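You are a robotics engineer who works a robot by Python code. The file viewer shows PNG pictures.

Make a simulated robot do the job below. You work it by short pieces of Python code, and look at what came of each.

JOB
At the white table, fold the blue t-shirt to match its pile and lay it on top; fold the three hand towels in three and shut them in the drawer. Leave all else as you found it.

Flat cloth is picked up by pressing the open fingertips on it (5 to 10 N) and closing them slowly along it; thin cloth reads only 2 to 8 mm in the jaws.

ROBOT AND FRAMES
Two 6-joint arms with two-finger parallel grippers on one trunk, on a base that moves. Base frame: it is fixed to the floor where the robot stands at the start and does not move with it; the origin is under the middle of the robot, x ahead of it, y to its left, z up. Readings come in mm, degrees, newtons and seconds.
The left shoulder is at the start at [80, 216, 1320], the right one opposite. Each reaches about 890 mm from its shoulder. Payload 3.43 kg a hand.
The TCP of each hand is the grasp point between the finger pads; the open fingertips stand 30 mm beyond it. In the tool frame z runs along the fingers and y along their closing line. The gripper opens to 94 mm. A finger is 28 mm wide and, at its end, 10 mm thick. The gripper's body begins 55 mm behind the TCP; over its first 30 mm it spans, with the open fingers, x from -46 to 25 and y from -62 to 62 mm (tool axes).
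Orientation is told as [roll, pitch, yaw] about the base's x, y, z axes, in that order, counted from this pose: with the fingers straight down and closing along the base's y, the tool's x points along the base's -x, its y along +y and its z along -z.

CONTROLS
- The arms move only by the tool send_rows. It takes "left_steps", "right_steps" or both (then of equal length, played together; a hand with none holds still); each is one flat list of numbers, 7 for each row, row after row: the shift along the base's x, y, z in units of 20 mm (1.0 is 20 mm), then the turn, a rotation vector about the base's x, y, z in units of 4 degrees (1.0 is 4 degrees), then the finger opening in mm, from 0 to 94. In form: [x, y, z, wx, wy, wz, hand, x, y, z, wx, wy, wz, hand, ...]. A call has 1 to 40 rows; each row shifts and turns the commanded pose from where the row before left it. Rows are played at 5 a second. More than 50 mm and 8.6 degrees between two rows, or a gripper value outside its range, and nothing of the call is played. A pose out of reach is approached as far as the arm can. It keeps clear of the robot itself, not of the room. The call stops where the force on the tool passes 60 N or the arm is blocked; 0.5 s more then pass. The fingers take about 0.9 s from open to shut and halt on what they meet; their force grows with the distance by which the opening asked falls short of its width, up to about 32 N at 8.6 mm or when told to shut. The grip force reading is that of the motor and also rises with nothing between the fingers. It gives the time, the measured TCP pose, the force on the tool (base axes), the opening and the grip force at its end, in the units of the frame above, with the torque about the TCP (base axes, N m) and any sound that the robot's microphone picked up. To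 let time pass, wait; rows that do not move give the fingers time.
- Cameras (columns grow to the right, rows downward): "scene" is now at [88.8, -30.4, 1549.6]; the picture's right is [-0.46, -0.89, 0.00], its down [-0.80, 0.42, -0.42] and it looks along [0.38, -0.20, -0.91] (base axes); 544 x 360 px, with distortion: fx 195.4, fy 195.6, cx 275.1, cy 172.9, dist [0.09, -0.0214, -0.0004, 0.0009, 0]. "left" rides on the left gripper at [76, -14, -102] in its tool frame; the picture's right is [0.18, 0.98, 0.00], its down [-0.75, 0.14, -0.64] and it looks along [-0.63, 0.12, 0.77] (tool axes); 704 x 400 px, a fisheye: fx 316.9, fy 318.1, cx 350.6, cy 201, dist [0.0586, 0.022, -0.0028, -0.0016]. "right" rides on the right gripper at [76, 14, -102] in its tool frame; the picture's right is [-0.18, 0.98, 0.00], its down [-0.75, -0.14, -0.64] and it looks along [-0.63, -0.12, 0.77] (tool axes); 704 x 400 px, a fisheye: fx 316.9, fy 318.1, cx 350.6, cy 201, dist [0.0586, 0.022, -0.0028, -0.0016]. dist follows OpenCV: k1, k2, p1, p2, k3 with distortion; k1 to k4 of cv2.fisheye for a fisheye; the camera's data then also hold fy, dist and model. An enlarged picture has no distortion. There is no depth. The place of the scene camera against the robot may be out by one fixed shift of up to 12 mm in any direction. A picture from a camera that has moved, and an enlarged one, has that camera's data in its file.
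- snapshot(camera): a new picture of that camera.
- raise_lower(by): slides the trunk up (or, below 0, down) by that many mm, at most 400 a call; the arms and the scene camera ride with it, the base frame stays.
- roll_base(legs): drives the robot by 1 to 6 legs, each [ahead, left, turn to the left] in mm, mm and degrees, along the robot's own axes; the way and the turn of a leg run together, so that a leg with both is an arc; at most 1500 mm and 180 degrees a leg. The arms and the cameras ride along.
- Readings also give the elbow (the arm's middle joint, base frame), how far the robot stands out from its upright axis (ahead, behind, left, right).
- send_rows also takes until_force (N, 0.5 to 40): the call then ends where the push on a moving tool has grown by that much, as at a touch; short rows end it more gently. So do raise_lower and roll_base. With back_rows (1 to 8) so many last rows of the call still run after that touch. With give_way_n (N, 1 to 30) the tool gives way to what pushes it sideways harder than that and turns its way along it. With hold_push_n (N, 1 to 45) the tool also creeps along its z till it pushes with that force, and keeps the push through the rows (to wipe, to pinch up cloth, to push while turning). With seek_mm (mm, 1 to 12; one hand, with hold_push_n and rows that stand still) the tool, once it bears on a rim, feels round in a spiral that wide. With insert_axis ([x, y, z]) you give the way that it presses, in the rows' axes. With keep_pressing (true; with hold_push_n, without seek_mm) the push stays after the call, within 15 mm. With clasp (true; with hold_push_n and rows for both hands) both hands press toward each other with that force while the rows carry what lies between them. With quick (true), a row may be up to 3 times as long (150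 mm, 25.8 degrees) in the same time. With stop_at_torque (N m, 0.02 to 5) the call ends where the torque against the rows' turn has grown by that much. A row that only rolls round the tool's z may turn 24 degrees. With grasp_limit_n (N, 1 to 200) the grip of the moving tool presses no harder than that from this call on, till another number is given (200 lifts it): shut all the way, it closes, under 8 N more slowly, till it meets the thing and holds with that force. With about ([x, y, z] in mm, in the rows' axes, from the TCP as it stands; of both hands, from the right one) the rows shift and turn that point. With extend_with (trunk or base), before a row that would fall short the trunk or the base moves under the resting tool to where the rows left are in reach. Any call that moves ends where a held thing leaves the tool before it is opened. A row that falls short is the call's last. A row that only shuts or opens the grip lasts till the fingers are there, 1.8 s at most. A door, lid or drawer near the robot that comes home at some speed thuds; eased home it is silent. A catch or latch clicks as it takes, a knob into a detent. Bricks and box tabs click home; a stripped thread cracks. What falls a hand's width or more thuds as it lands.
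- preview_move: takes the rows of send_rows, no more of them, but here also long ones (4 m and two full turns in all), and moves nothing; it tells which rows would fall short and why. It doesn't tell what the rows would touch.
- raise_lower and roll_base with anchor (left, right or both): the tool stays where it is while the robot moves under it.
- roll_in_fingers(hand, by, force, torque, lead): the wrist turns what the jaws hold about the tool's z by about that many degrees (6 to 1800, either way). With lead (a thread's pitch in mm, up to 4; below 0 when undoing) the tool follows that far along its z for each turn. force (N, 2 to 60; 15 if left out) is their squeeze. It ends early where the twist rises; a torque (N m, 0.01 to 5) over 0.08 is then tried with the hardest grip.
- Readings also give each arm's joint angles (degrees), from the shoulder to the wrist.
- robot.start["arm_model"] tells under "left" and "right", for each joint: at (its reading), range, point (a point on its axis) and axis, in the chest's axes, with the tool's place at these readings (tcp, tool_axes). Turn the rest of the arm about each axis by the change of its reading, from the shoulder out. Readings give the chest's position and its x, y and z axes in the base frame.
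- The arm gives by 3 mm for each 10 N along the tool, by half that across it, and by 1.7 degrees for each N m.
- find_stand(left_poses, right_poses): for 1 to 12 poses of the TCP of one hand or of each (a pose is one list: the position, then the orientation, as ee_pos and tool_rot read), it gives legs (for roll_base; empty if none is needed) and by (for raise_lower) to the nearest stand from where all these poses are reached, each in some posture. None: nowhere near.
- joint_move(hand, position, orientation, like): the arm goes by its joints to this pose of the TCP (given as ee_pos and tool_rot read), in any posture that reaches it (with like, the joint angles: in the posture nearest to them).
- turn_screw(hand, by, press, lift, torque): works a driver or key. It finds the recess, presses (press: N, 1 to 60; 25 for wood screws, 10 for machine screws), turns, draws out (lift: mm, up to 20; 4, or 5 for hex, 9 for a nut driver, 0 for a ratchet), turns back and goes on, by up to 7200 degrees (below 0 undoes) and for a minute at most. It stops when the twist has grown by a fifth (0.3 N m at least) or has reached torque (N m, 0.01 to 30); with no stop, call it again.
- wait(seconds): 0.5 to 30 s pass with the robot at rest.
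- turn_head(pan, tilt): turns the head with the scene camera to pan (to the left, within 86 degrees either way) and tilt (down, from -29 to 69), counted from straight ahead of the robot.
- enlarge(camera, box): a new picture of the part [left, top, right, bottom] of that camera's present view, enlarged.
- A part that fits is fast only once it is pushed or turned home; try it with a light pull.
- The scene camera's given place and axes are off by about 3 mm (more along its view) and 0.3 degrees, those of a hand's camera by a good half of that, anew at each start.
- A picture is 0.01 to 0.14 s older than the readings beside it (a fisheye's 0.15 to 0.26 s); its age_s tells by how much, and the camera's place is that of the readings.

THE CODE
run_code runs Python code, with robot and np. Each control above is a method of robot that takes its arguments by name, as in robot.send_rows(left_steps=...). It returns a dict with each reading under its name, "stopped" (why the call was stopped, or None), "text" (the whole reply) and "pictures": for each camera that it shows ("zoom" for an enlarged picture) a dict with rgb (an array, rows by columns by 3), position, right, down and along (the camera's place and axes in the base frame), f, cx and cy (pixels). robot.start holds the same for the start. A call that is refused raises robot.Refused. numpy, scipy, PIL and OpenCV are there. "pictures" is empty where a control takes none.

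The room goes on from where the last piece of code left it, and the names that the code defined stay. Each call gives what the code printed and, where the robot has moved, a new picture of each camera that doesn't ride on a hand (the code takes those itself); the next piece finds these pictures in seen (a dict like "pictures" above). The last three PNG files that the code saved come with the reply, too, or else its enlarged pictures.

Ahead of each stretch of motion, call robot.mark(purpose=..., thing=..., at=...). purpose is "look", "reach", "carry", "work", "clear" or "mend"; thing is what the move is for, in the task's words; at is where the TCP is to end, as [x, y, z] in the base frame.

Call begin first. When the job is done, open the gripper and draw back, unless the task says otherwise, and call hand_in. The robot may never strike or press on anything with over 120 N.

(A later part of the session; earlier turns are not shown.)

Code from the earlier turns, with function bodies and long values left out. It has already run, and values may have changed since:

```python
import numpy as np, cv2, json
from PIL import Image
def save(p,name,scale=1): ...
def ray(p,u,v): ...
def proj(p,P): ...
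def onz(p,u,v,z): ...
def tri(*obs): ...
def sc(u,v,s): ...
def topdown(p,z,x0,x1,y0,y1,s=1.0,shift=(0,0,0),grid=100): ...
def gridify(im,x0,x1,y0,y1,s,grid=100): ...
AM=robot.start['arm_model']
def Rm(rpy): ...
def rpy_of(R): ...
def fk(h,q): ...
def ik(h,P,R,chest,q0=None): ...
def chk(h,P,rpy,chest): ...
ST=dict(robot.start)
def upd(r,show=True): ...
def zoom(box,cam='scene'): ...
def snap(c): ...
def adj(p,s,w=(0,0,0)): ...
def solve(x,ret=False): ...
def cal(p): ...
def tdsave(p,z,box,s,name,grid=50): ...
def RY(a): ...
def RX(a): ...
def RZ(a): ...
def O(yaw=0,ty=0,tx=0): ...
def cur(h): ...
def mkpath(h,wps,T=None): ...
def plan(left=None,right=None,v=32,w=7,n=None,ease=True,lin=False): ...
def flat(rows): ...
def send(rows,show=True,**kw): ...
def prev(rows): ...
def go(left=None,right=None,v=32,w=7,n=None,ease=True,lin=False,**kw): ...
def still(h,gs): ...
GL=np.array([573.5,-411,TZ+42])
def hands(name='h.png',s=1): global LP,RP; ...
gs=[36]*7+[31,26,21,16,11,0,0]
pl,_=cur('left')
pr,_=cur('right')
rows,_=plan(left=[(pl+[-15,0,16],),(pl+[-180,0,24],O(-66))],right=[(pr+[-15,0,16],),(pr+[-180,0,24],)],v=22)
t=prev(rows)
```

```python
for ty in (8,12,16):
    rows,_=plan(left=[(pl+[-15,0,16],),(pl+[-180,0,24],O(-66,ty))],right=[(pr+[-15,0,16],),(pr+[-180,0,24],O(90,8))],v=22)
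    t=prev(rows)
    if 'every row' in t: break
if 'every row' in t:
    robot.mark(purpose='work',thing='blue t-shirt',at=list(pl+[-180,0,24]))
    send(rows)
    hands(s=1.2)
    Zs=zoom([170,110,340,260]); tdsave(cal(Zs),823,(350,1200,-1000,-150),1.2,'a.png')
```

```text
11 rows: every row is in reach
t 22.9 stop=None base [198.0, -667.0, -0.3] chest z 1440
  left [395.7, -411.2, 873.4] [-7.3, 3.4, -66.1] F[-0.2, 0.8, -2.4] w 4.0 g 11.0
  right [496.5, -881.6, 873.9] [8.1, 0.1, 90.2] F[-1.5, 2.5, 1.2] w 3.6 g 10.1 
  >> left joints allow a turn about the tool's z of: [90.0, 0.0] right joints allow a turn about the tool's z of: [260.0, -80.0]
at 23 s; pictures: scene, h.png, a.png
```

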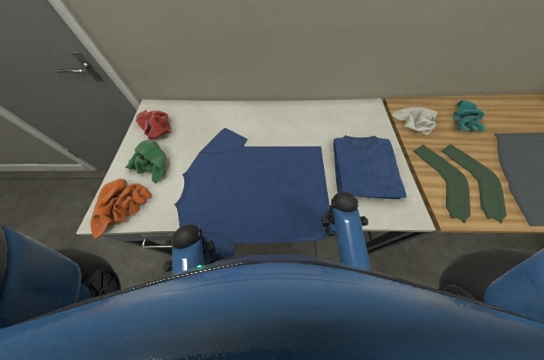

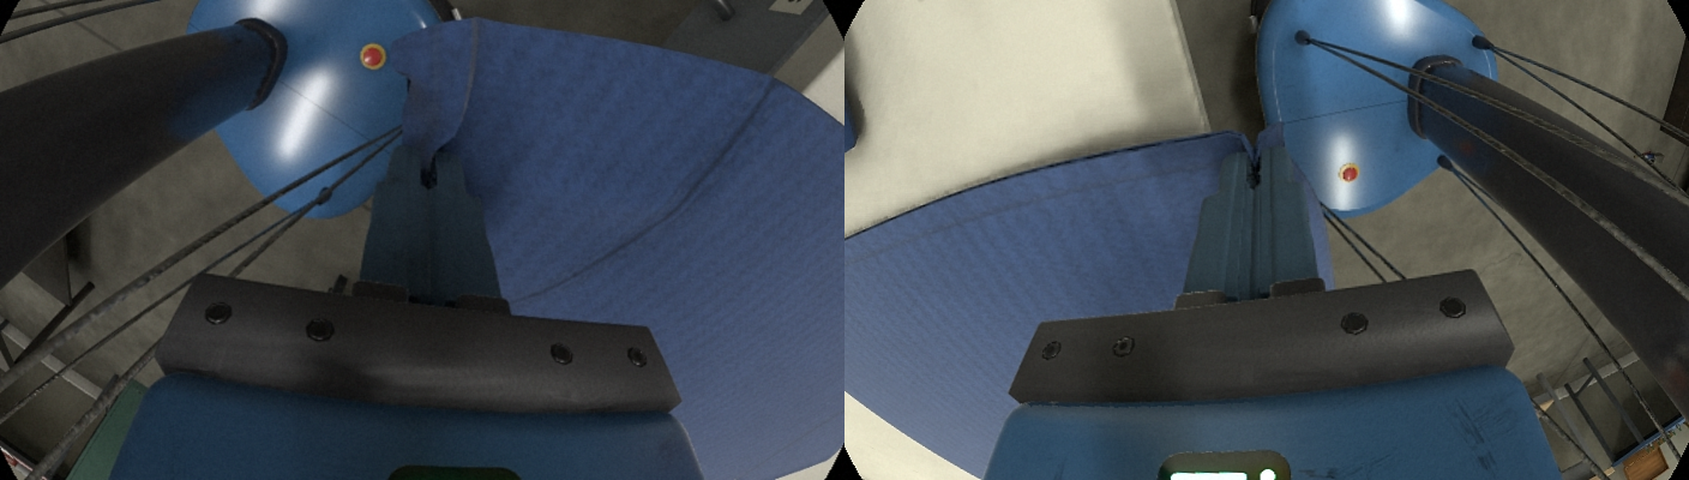

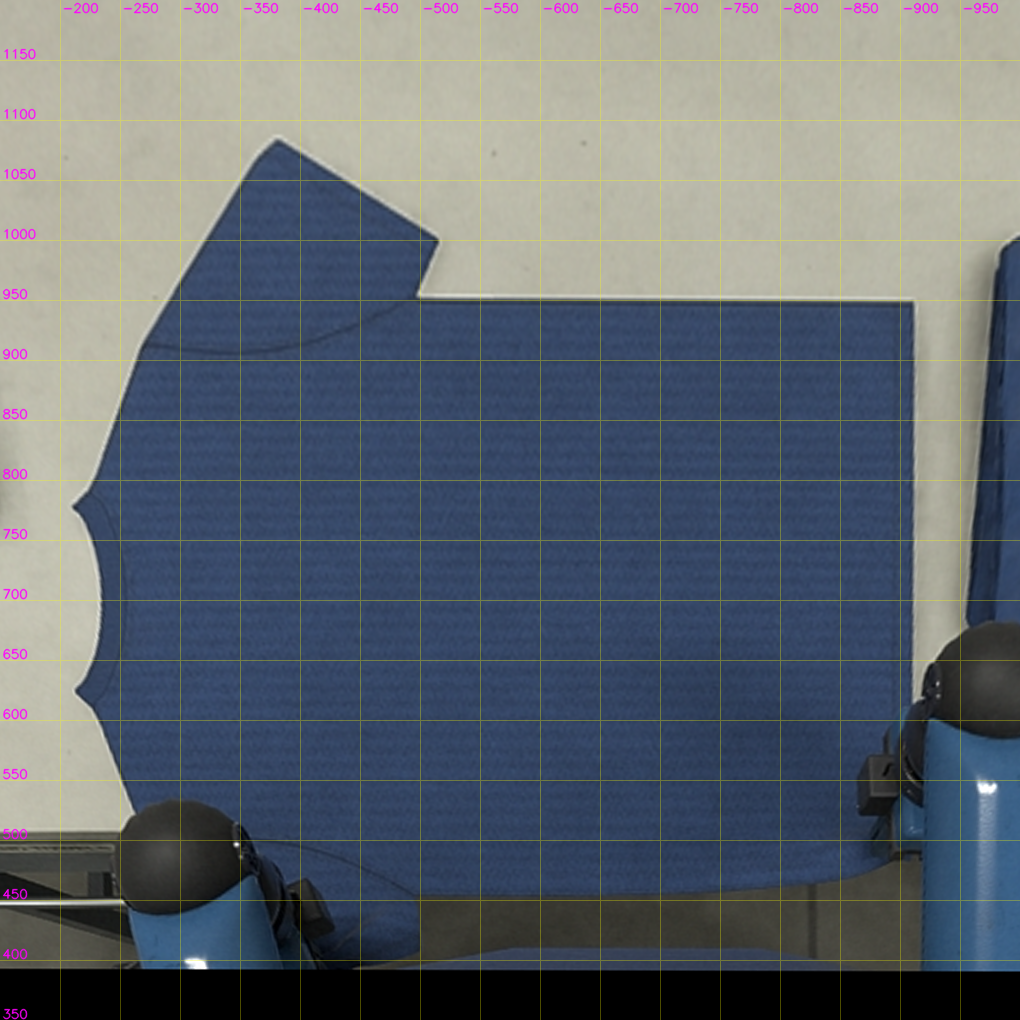

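```python
def T(tip,R,g=None): return (np.array(tip,float)-30*R[:,2],R,g)
LWP=[T((432,-412,912),O(-76,0)),T((500,-412,948),O(-88,-4)),T((585,-412,950),O(-100,0)),T((665,-412,912),O(-112,12)),T((722,-412,852),O(-121,22))]
RWP=[T((510,-884,862),O(90,8)),T((538,-887,880),O(90,12)),T((572,-889,884),O(90,18)),T((604,-889,868),O(90,28)),T((623,-889,842),O(90,36))]
rows,_=plan(left=LWP,right=RWP,v=26)
t=prev(rows)
if 'every row' in t:
    robot.mark(purpose='work',thing='blue t-shirt',at=list(LWP[-1][0]))
    send(rows)
    hands(s=1.2)
    Zs=zoom([170,110,340,260]); tdsave(cal(Zs),825,(450,1200,-1000,-150),1.2,'a.png')
```

```text
18 rows: left hand would fall short: row 1, 11 (row 1: the arm would meet the robot's body; short by 13.0 mm and 2.0 degrees; another posture of the arm reaches the last pose; with extend_with the robot looks for a place from which the rows are in reach)
right hand would fall short: row 8, 9, 10, 11, 12, 13, 15 (row 8: joint 5 at its end (1 is at the shoulder); short by 11.0 mm and 2.0 degrees; the last pose is in reach with the trunk moved by 50.0 mm; with extend_with the robot looks for a place from which the rows are in reach)
at 23 s; pictures: scene
```

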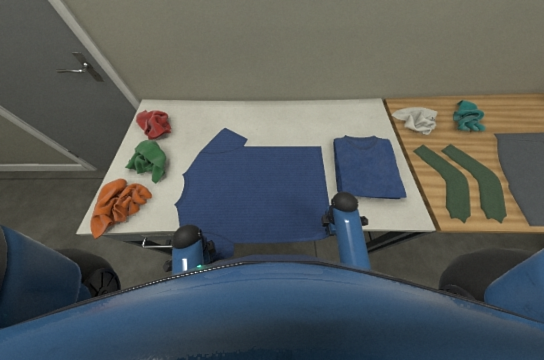

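```python
def chest(): return np.array(ST['chest position'],float)
def qof(h,P,R,ch=None):
    ch=chest() if ch is None else ch
    q0=np.array(AM[h]['at']); yaw=rpy_of(R)[2]; q0[6]=np.clip(q0[6]+(yaw if h=='left' else -yaw),-170,170)
    return ik(h,P,R,ch,q0)
def tiltrange(h,tip,yaw,ch=None,lim=112):
    ok=[]
    for ty in range(-60,61,4):
        P,R,_=T(tip,O(yaw,ty)); q,e,_=qof(h,P,R,ch)
        if e<.5 and abs(q[5])<lim and 12<q[3]<144: ok.append(ty)
    return (ok[0],ok[-1]) if ok else None
for tip,yaw in [((432,-412,905),-76),((500,-412,942),-88),((585,-412,945),-100),((665,-412,908),-112),((722,-412,852),-121)]: print(tip,tiltrange('left',tip,yaw))
for tip in [(510,-884,862),(538,-887,880),(572,-889,884),(604,-889,868),(623,-889,842)]: print(tip,tiltrange('right',tip,90))
```

```text
(432, -412, 905) (-60, 8)
(500, -412, 942) (-56, -4)
(585, -412, 945) (-60, -4)
(665, -412, 908) (-60, 4)
(722, -412, 852) (-60, 28)
(510, -884, 862) (-60, 12)
(538, -887, 880) (-60, 8)
(572, -889, 884) (-60, 8)
(604, -889, 868) (-60, 12)
(623, -889, 842) (-60, 48)
at 23 s; pictures: none, as the robot has not moved
```

```python
LWP=[T((418,-412,866),O(-70,8)),T((455,-412,915),O(-80,0)),T((515,-412,944),O(-90,-5)),T((590,-412,944),O(-101,-4)),T((668,-412,906),O(-113,6)),T((722,-412,852),O(-121,22))]
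RWP=[T((501,-883,853),O(90,8)),T((517,-885,868),O(90,8)),T((542,-887,880),O(90,8)),T((574,-889,883),O(90,9)),T((604,-889,866),O(90,15)),T((623,-889,842),O(90,32))]
rows,_=plan(left=LWP,right=RWP,v=26,w=5)
t=prev(rows)
if 'every row' in t:
    robot.mark(purpose='work',thing='blue t-shirt',at=list(LWP[-1][0]))
    send(rows)
    hands(s=1.2)
    Zs=zoom([170,110,340,260]); tdsave(cal(Zs),825,(450,1200,-1000,-150),1.2,'a.png')
```

```text
18 rows: right hand would fall short: row 16 (row 16: joint 5 at its end (1 is at the shoulder); short by 4.0 mm and 3.0 degrees; the last pose is in reach with the trunk moved by 50.0 mm; with extend_with the robot looks for a place from which the rows are in reach)
at 23 s; pictures: scene
```

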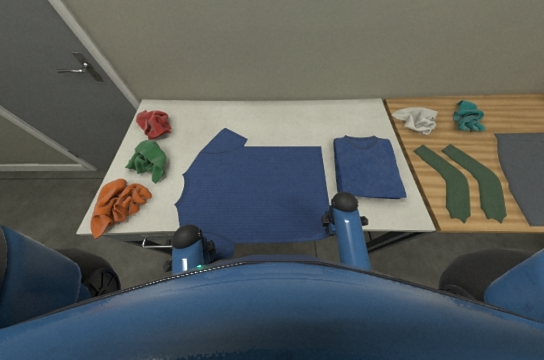

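```python
RWP[-2]=T((604,-889,864),O(90,12)); RWP[-1]=T((623,-889,841),O(90,24))
rows,_=plan(left=LWP,right=RWP,v=26,w=5)
t=prev(rows)
if 'every row' in t:
    robot.mark(purpose='work',thing='blue t-shirt',at=list(LWP[-1][0]))
    send(rows)
    hands(s=1.2)
    Zs=zoom([170,110,340,260]); tdsave(cal(Zs),825,(450,1200,-1000,-150),1.2,'a.png')
```

```text
18 rows: every row is in reach
t 27.2 stop=None base [198.0, -667.0, -0.3] chest z 1440
  left [733.3, -411.5, 879.1] [-19.2, -11.2, -118.9] F[-1.0, 0.1, -2.8] w 4.0 g 10.4
  right [634.6, -889.1, 868.5] [23.8, 0.0, 89.6] F[-2.6, 3.2, 1.4] w 3.2 g 9.5 
  >> left joints allow a turn about the tool's z of: [40.0, -290.0] right joints allow a turn about the tool's z of: [260.0, -80.0]
at 28 s; pictures: scene, h.png, a.png
```

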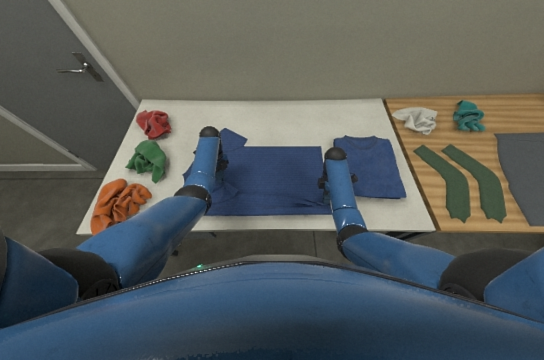

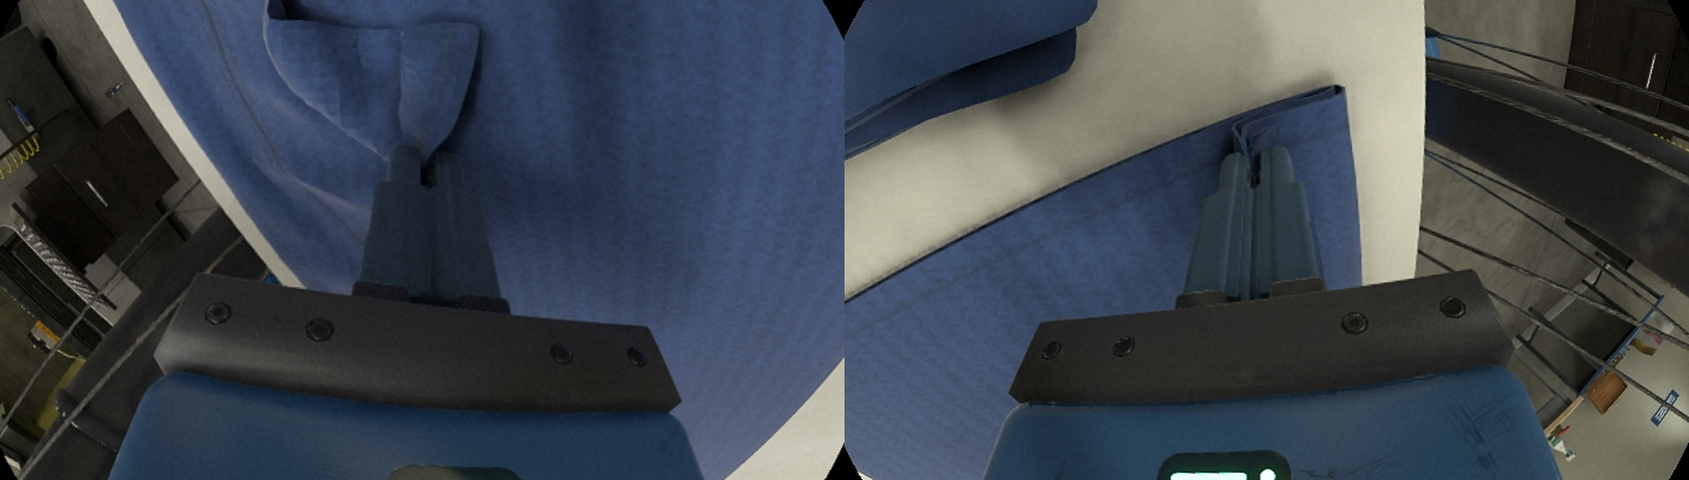

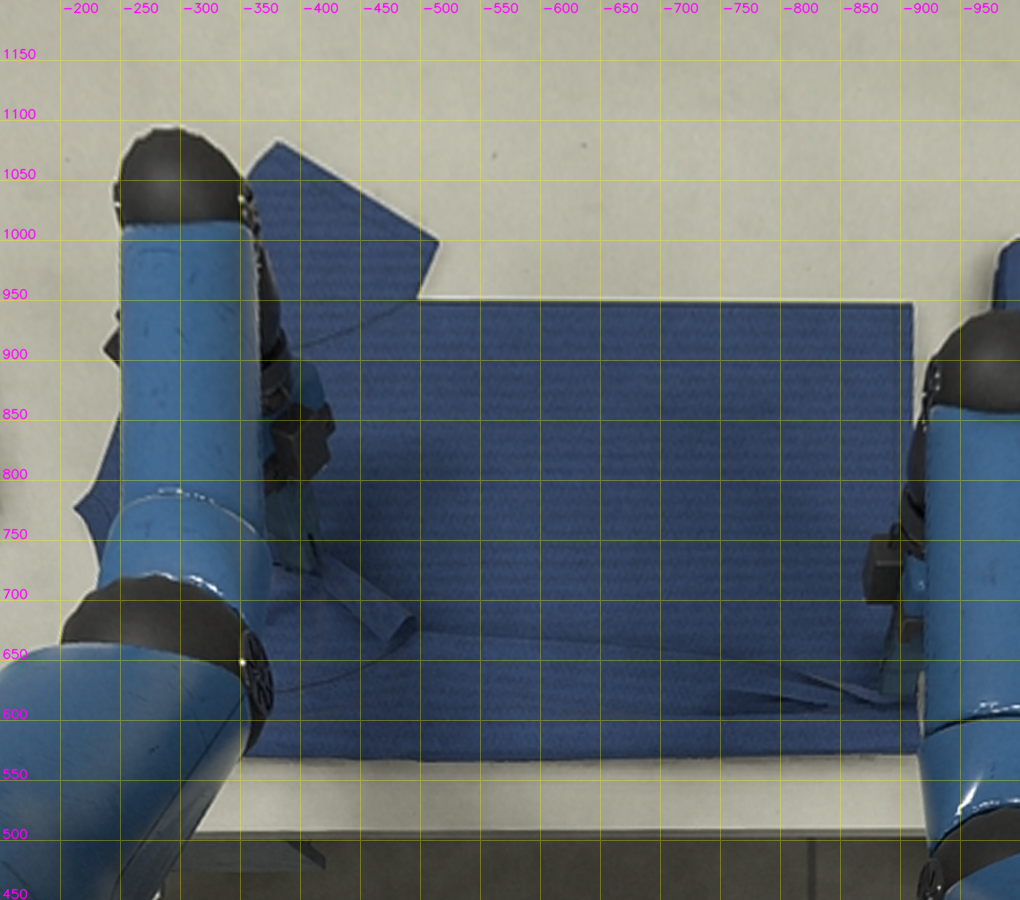

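```python
a=zoom([180,0,460,180],'left'); b=zoom([220,30,480,200],'right')
save(a,'l.png',1.4); save(b,'r.png',1.4)
```

```text
at 28 s; pictures: l.png, r.png
```

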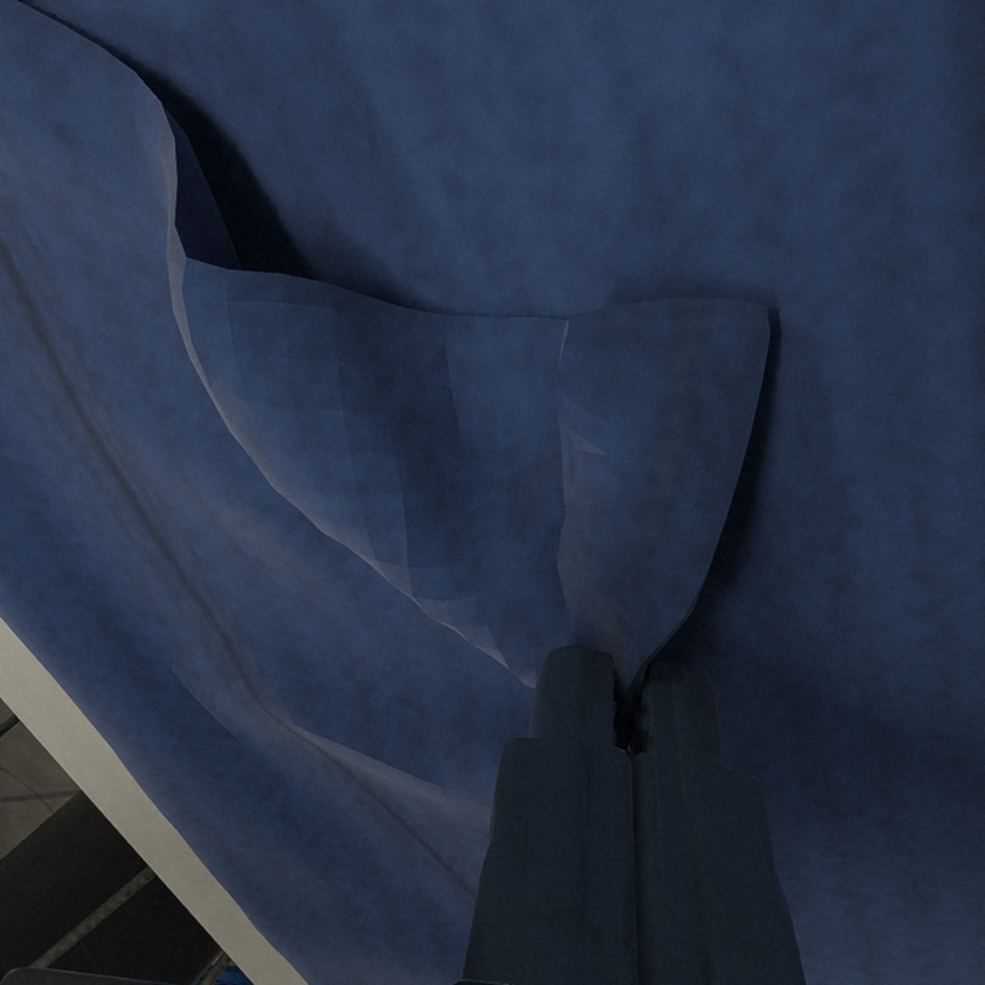

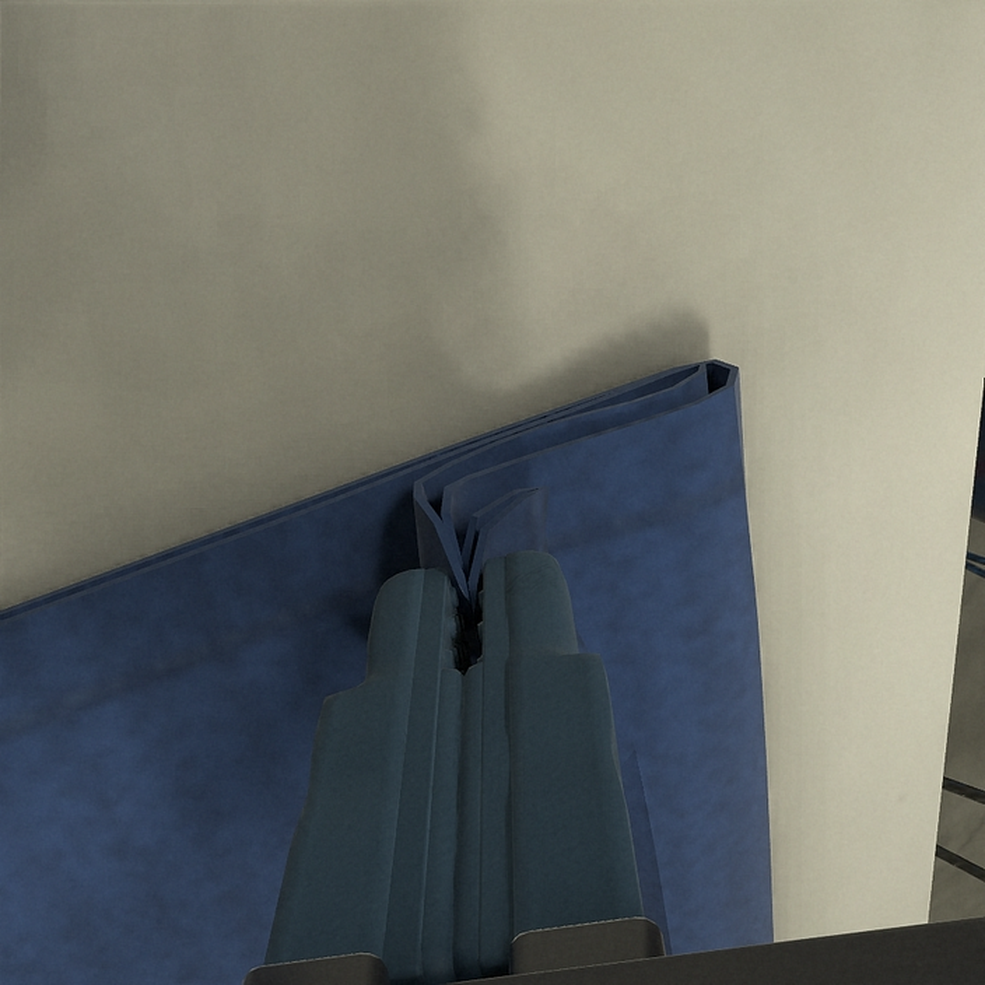

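```python
robot.mark(purpose='clear',thing='blue t-shirt',at=[740,-412,880])
send({'left':still('left',[36]),'right':still('right',[36])})
hands(s=1.2)
```

```text
t 28.7 stop=None base [198.0, -667.0, -0.3] chest z 1440
  left [733.3, -411.5, 879.3] [-19.1, -11.2, -119.2] F[-2.1, 0.1, -2.8] w 36.0 g 0.0
  right [635.3, -889.0, 868.7] [24.1, 0.0, 89.9] F[-3.4, 2.5, 2.0] w 36.4 g 0.0 
  >> left joints allow a turn about the tool's z of: [40.0, -290.0] right joints allow a turn about the tool's z of: [260.0, -80.0]
at 29 s; pictures: scene, h.png
```

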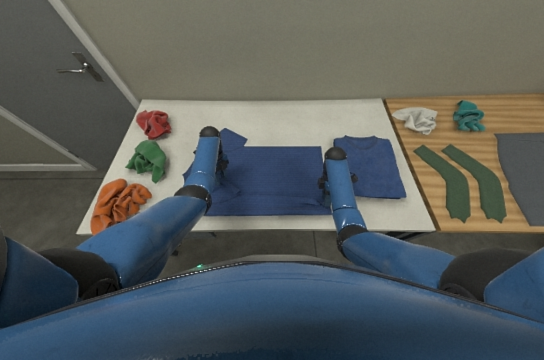

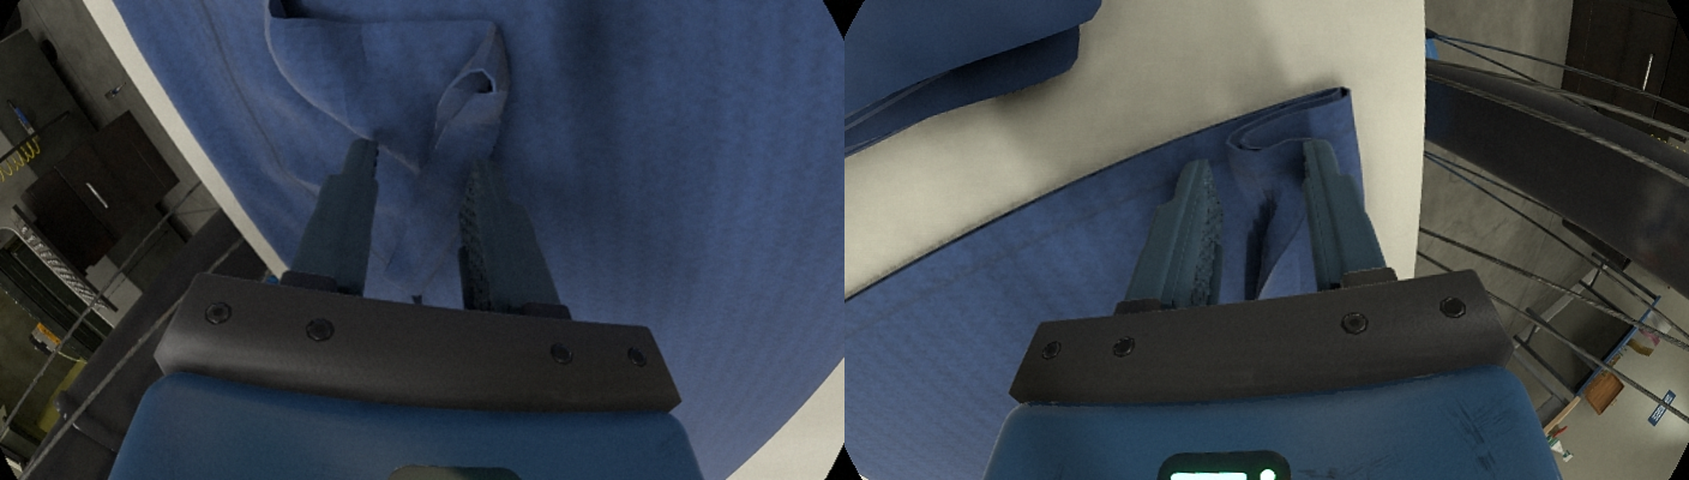

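```python
tdsave(LP,828,(560,820,-560,-300),3,'l.png',grid=20); tdsave(RP,830,(540,760,-940,-740),3.5,'r.png',grid=20)
Zs=zoom([190,160,340,225]); save(Zs,'a.png',2.5)
```

```text
at 29 s; pictures: l.png, r.png, a.png
```

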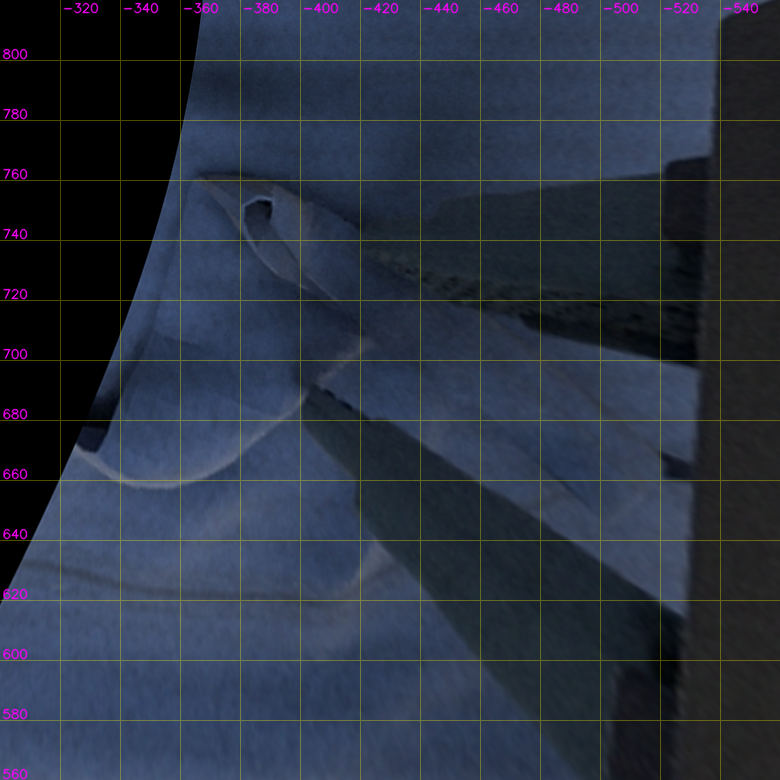

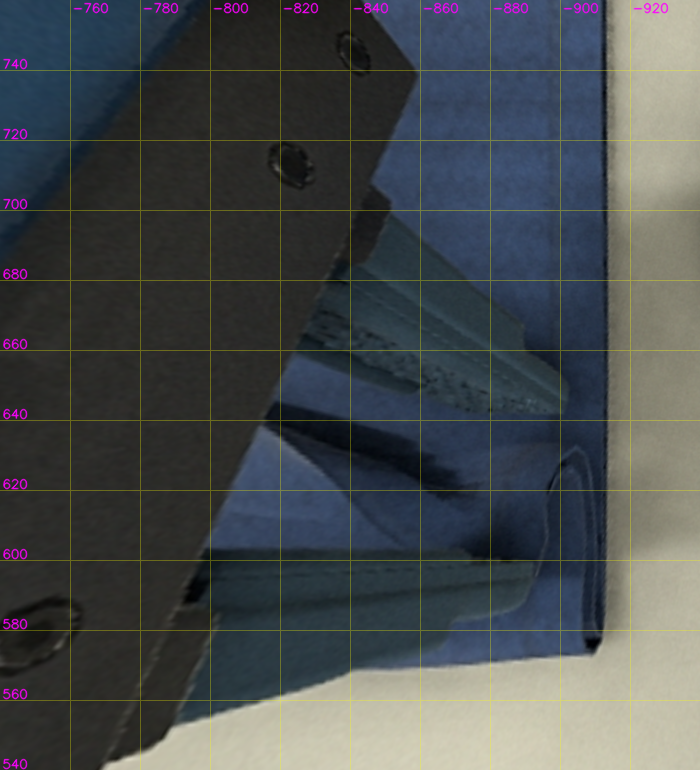

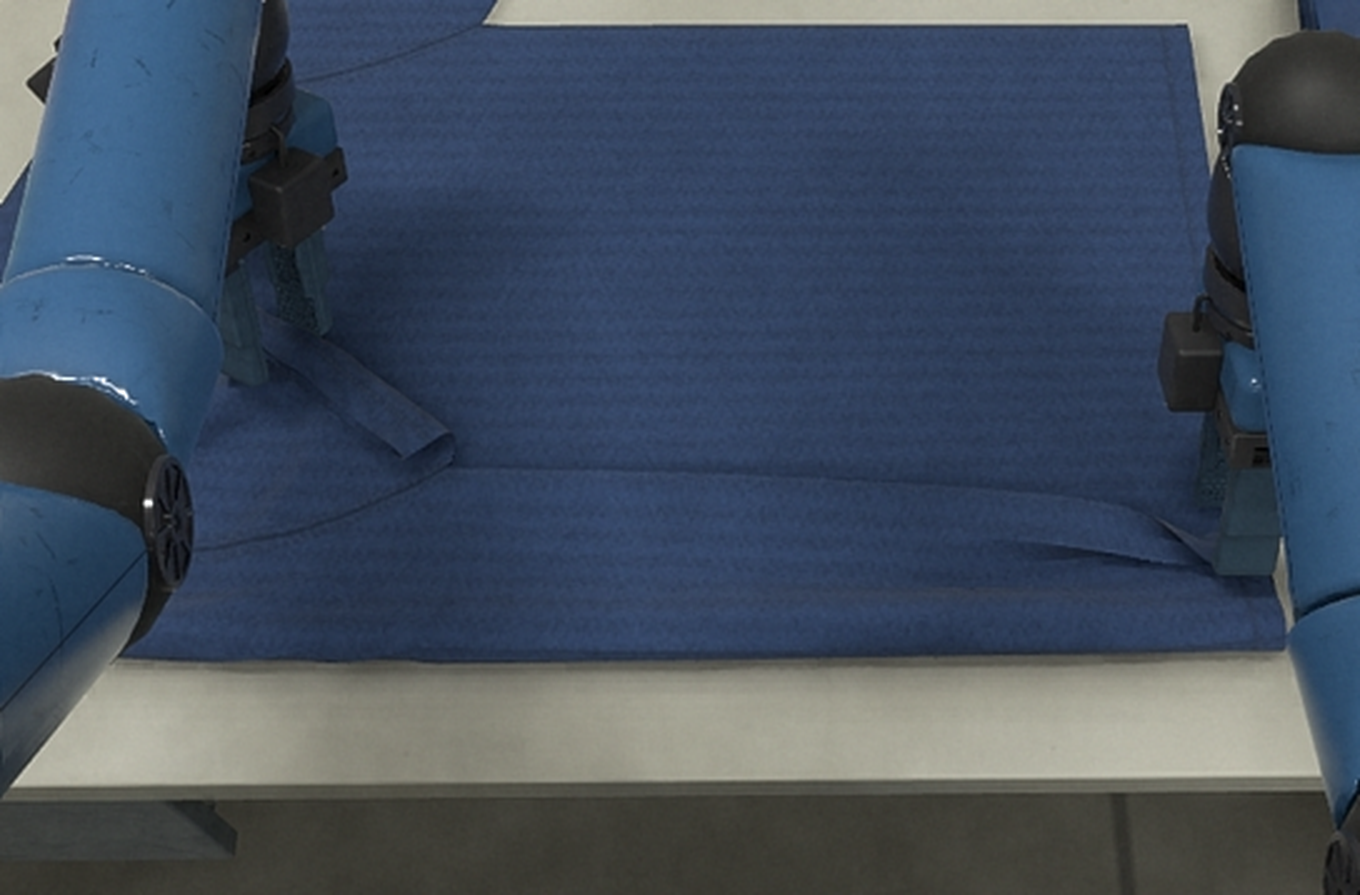

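```python
LWP=[T((690,-395,846),O(-105,6)),T((678,-385,829),O(-95,0)),T((740,-388,828),O(-95,0)),T((815,-392,829),O(-95,0)),T((828,-398,875),O(-100,-10))]
RWP=[T((612,-890,840),O(90,8)),T((610,-890,829),O(90,0)),T((660,-890,828),O(90,0)),T((715,-890,828),O(90,0)),T((735,-890,875),O(90,-6))]
rows,_=plan(left=LWP,right=RWP,v=22,w=6)
t=prev(rows)
if 'every row' in t:
    robot.mark(purpose='work',thing='blue t-shirt',at=list(LWP[-1][0]))
    send(rows)
    hands(s=1.2)
    Zs=zoom([180,140,340,225]); save(Zs,'a.png',2.5)
```

```text
16 rows: every row is in reach
t 33.0 stop=None base [198.0, -667.0, -0.3] chest z 1440
  left [822.3, -398.4, 904.9] [9.7, 1.5, -99.9] F[-0.2, 0.4, -2.9] w 36.0 g 0.0
  right [731.6, -890.7, 904.4] [-5.9, 0.0, 89.9] F[-2.8, 2.0, 0.6] w 36.4 g 0.0 
  >> left joints allow a turn about the tool's z of: [60.0, -270.0] right joints allow a turn about the tool's z of: [260.0, -80.0]
at 33 s; pictures: scene, h.png, a.png
```

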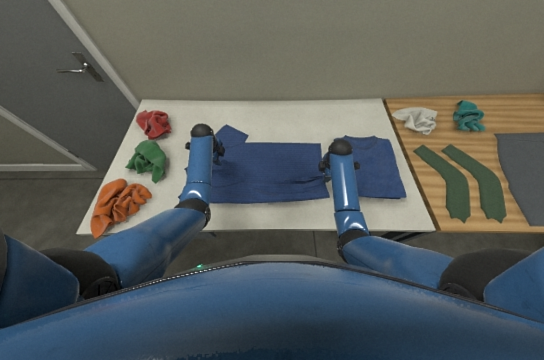

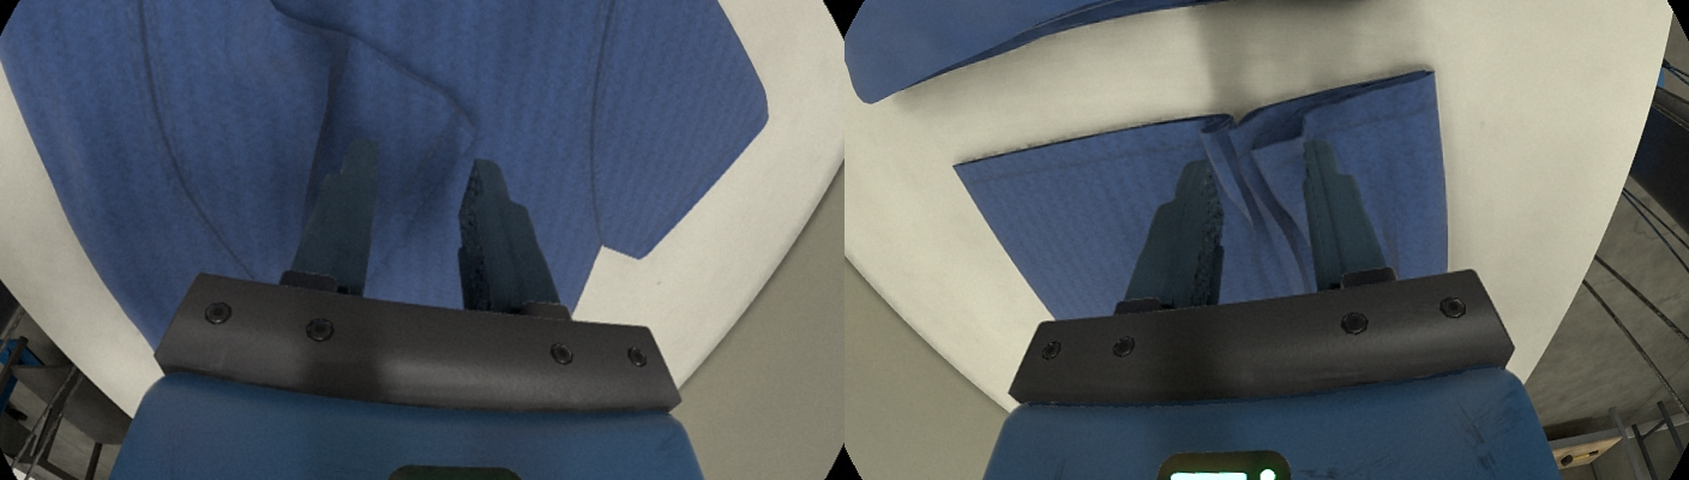

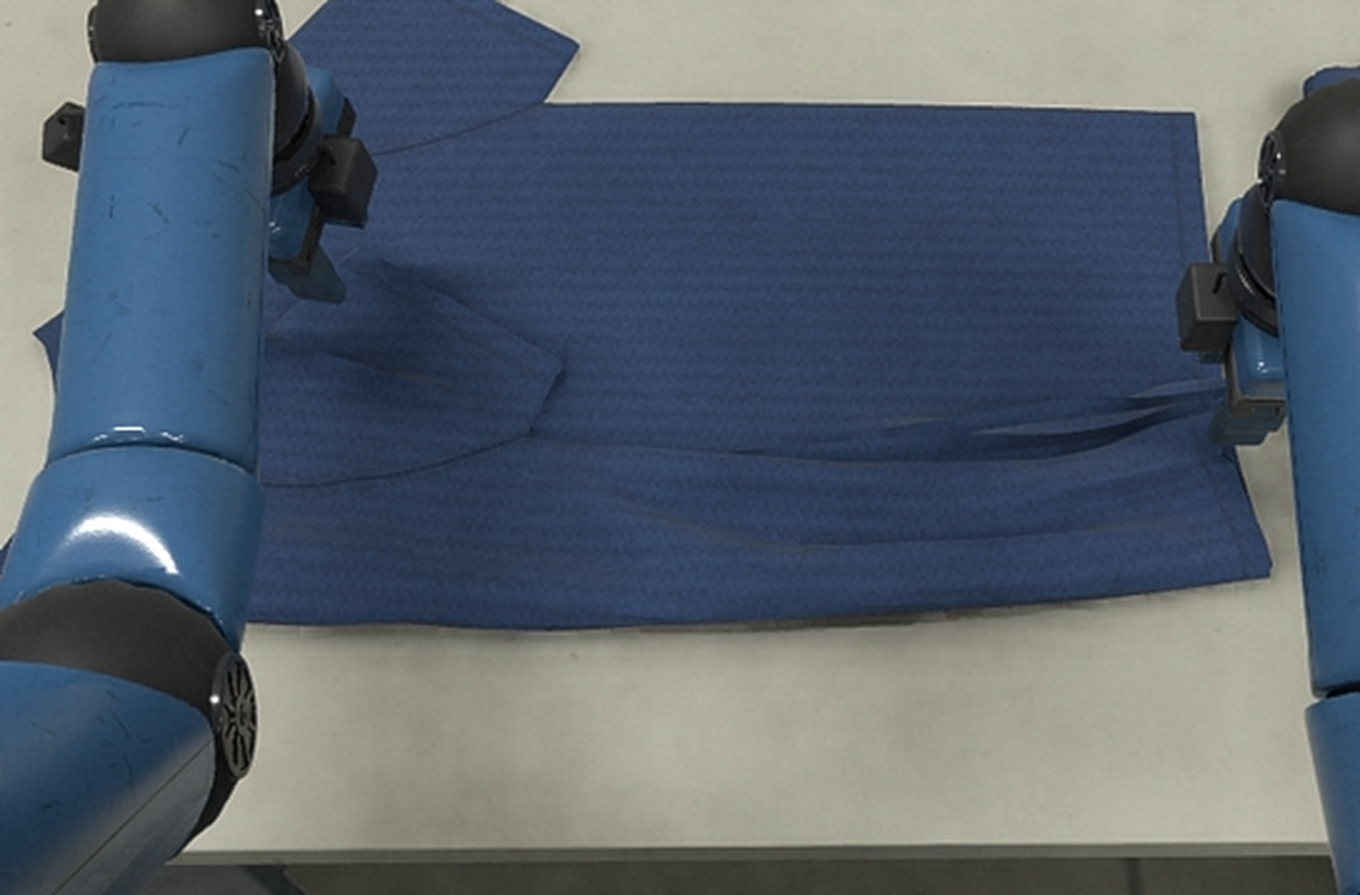

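```python
Zs=zoom([170,110,340,240]); tdsave(cal(Zs),824,(500,1200,-1000,-150),1.4,'a.png')
tdsave(RP,825,(540,1050,-1000,-700),2,'r.png',grid=50); tdsave(LP,825,(540,1200,-650,-180),1.5,'l.png',grid=50)
```

```text
at 33 s; pictures: a.png, r.png, l.png
```

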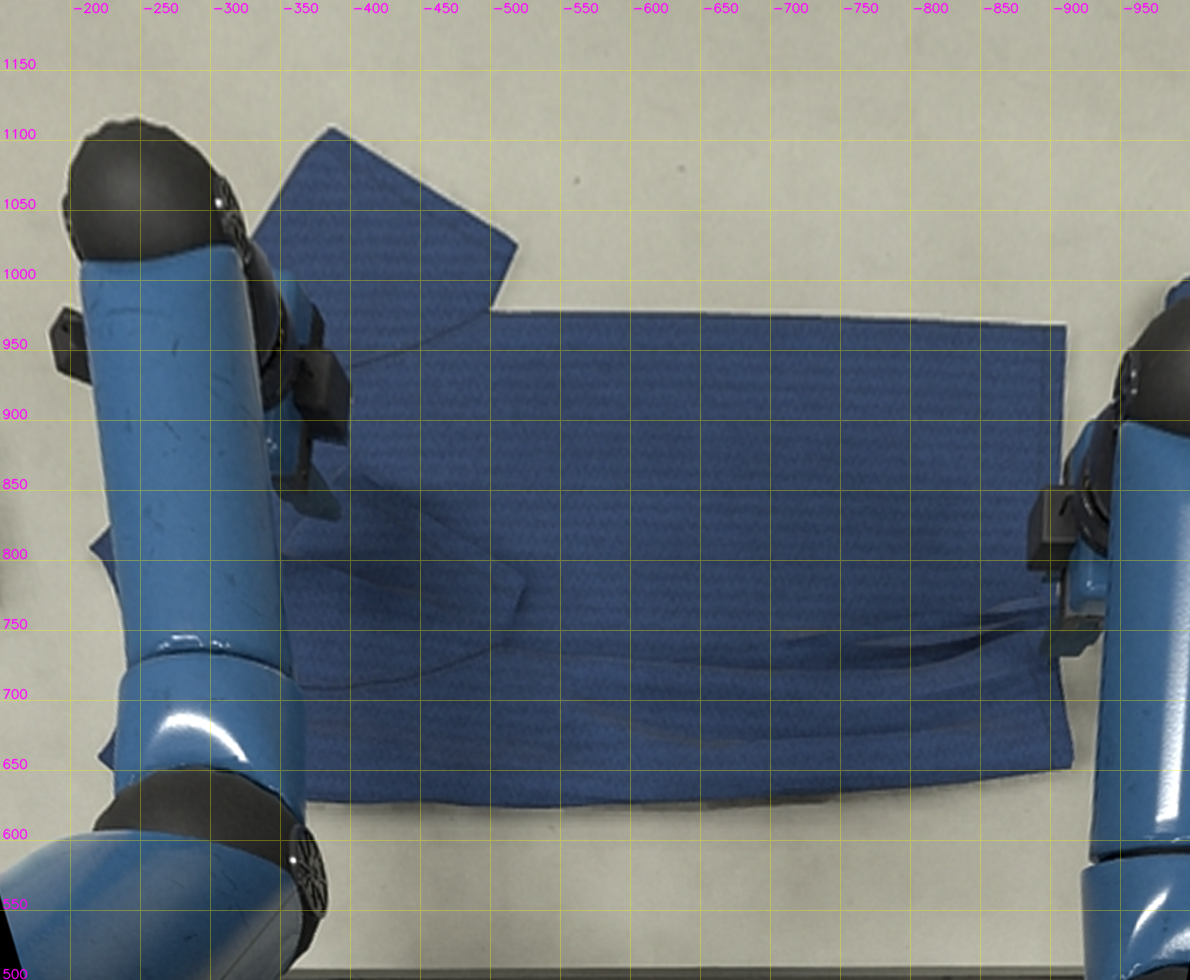

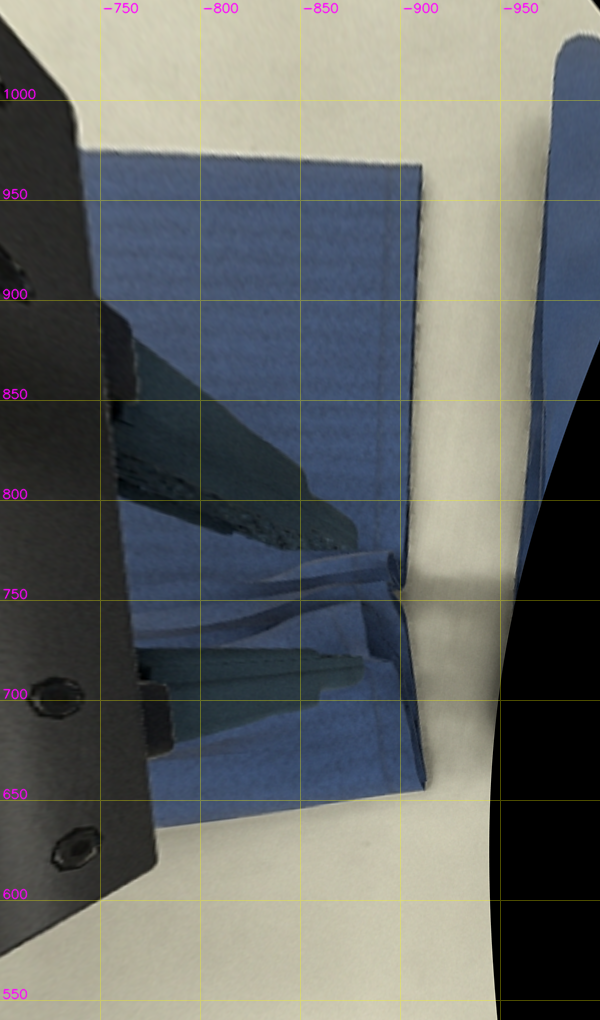

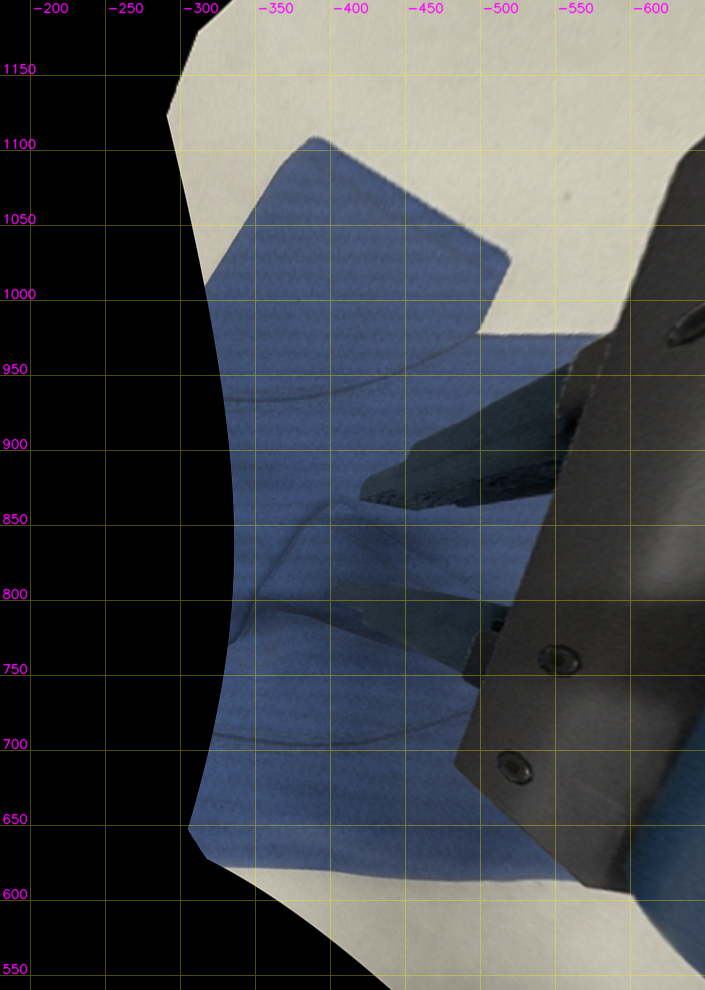

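```python
for x in (1000,1050,1075,1100,1130,1200):
    r=robot.find_stand(left_poses=[[x,-425,852,0,0,-90]], right_poses=[[950,-890,852,0,0,90]]); print(x,r['text'].replace('\n',' '))
save(RP,'r.png',2)
```

```text
1000 legs: [[150.0, -75.0, 0.0], [0.0, 0.0, -15.0]] by: -200.0
1050 legs: [[150.0, 0.0, 0.0], [0.0, 0.0, -15.0]] by: -200.0
1075 legs: [[150.0, 0.0, 0.0], [0.0, 0.0, -15.0]] by: -200.0
1100 legs: None by: None
1130 legs: None by: None
1200 legs: None by: None
at 33 s; pictures: scene, r.png
```

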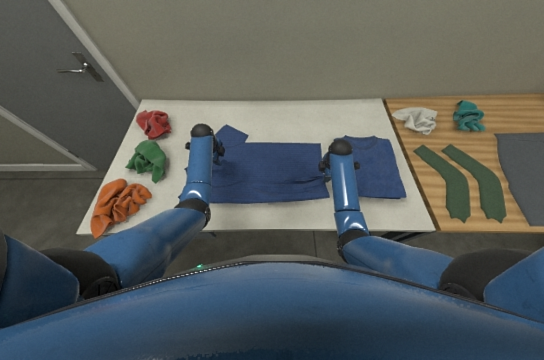

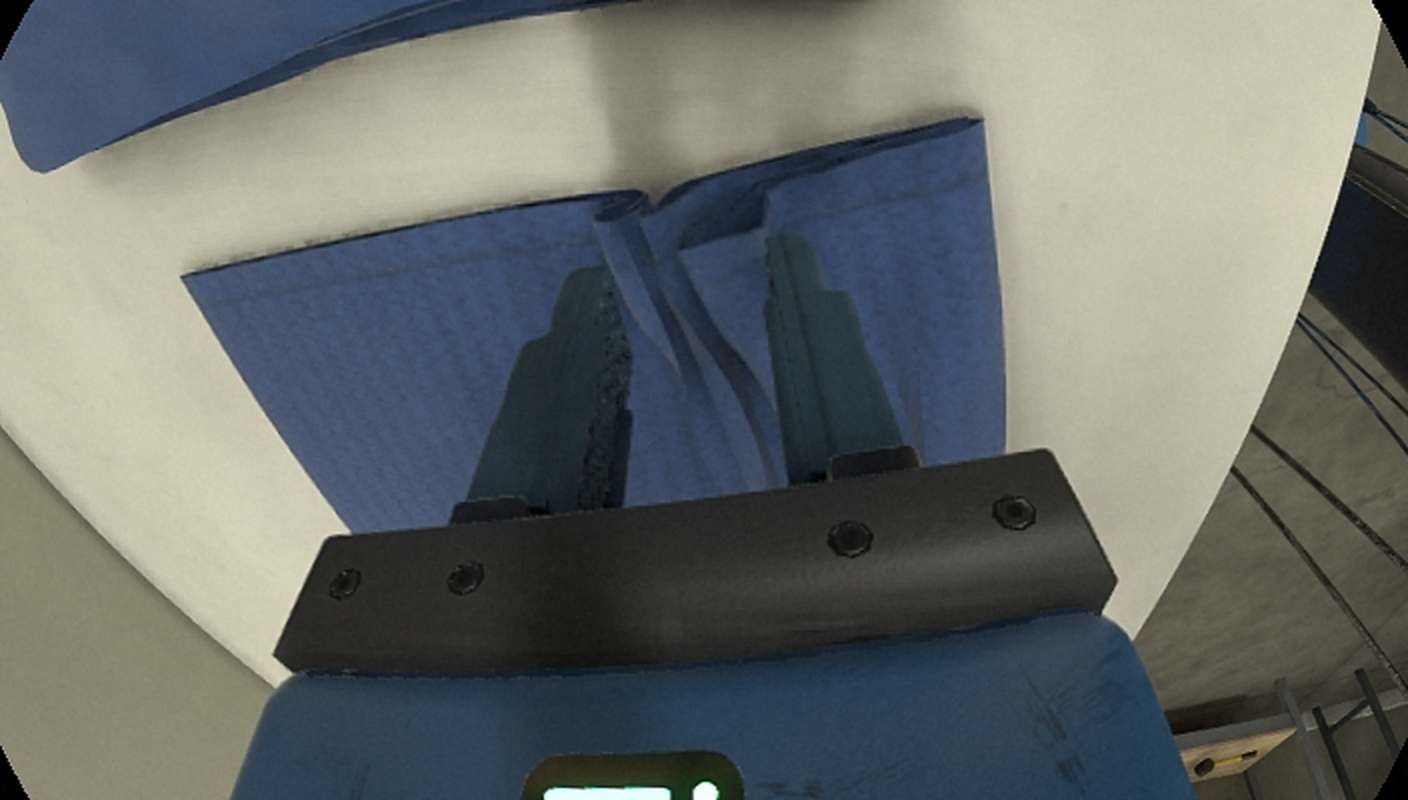

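```python
for cz in (1290,1310,1330):
    ch=(368,-667,cz); print(ch)
    chk('left',(1068,-415,852),(0,0,-122),ch); chk('left',(1068,-415,875),(0,0,-122),ch); chk('right',(948,-890,852),(0,0,90),ch); chk('right',(948,-890,875),(0,0,90),ch)
```

```text
(368, -667, 1290)
left [1068 -415  852] [   0.    0. -122.] err 0.0 q [   3.   50.   41.   -0.  -91. -125.] elbow [ 750. -434. 1088.]
left [1068 -415  875] [   0.    0. -122.] err 0.0 q [   3.   50.   46.   -0.  -96. -125.] elbow [ 749. -434. 1086.]
right [ 948 -890  852] [ 0.  0. 90.] err 0.0 q [   1.   26.   85.   -0. -111.  -91.] elbow [ 638. -885.  980.]
right [ 948 -890  875] [ 0.  0. 90.] err 0.0 q [   1.   27.   88.   -0. -114.  -91.] elbow [ 643. -886.  983.]
(368, -667, 1310)
left [1068 -415  852] [   0.    0. -122.] err 0.0 q [   3.   51.   35.   -0.  -86. -125.] elbow [ 754. -433. 1114.]
left [1068 -415  875] [   0.    0. -122.] err 0.0 q [   3.   50.   41.   -0.  -92. -125.] elbow [ 750. -434. 1108.]
right [ 948 -890  852] [ 0.  0. 90.] err 0.0 q [   1.   25.   83.   -0. -107.  -91.] elbow [ 634. -885.  997.]
right [ 948 -890  875] [ 0.  0. 90.] err 0.0 q [   1.   26.   85.   -0. -111.  -91.] elbow [ 639. -885. 1000.]
(368, -667, 1330)
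left [1068 -415  852] [   0.    0. -122.] err 0.0 q [   3.   54.   27.   -0.  -81. -125.] elbow [ 761. -433. 1146.]
left [1068 -415  875] [   0.    0. -122.] err 0.0 q [   3.   51.   36.   -0.  -87. -125.] elbow [ 753. -433. 1132.]
right [ 948 -890  852] [ 0.  0. 90.] err 0.0 q [   1.   24.   80.   -0. -104.  -91.] elbow [ 631. -885. 1015.]
right [ 948 -890  875] [ 0.  0. 90.] err 0.0 q [   1.   25.   83.   -0. -108.  -91.] elbow [ 635. -885. 1017.]
at 33 s; pictures: none, as the robot has not moved
```

```python
GL=np.array([1070,-412,862.]); GRt=np.array([948,-890,862.])
off=np.array([-167,0,115+20])
rows,_=plan(left=[(GL+off,O(-122),30)],right=[(GRt+off,O(90),30)],v=30)
t=prev(rows)
if 'every row' in t:
    robot.mark(purpose='reach',thing='blue t-shirt',at=list(GL))
    send(rows,show=False)
    upd(robot.roll_base(legs=[[167,0,0.3]]))
    upd(robot.raise_lower(by=-115))
    hands(s=1.2)
    tdsave(RP,824,(540,1050,-1000,-700),2,'r.png',grid=50); tdsave(LP,824,(800,1200,-600,-250),2,'l.png',grid=50)
```

```text
6 rows: every row is in reach
t 37.7 stop=None base [365.6, -667.5, 0.1] chest z 1440
  left [1068.4, -408.8, 996.4] [0.1, 0.1, -121.8] F[-1.2, 1.0, -3.7] w 30.0 g 0.1
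  right [949.4, -887.3, 996.3] [0.0, 0.1, 90.2] F[-2.4, 2.7, 2.0] w 30.4 g 0.1
t 39.6 stop=None base [365.6, -667.5, 0.1] chest z 1326
  left [1067.0, -408.6, 883.1] [0.2, 0.1, -121.8] F[0.1, 1.0, -2.7] w 30.0 g 0.0
  right [948.9, -887.3, 882.4] [-0.1, 0.1, 90.2] F[-3.3, 1.9, 1.9] w 30.4 g 0.1
at 40 s; pictures: scene, h.png, r.png, l.png
```

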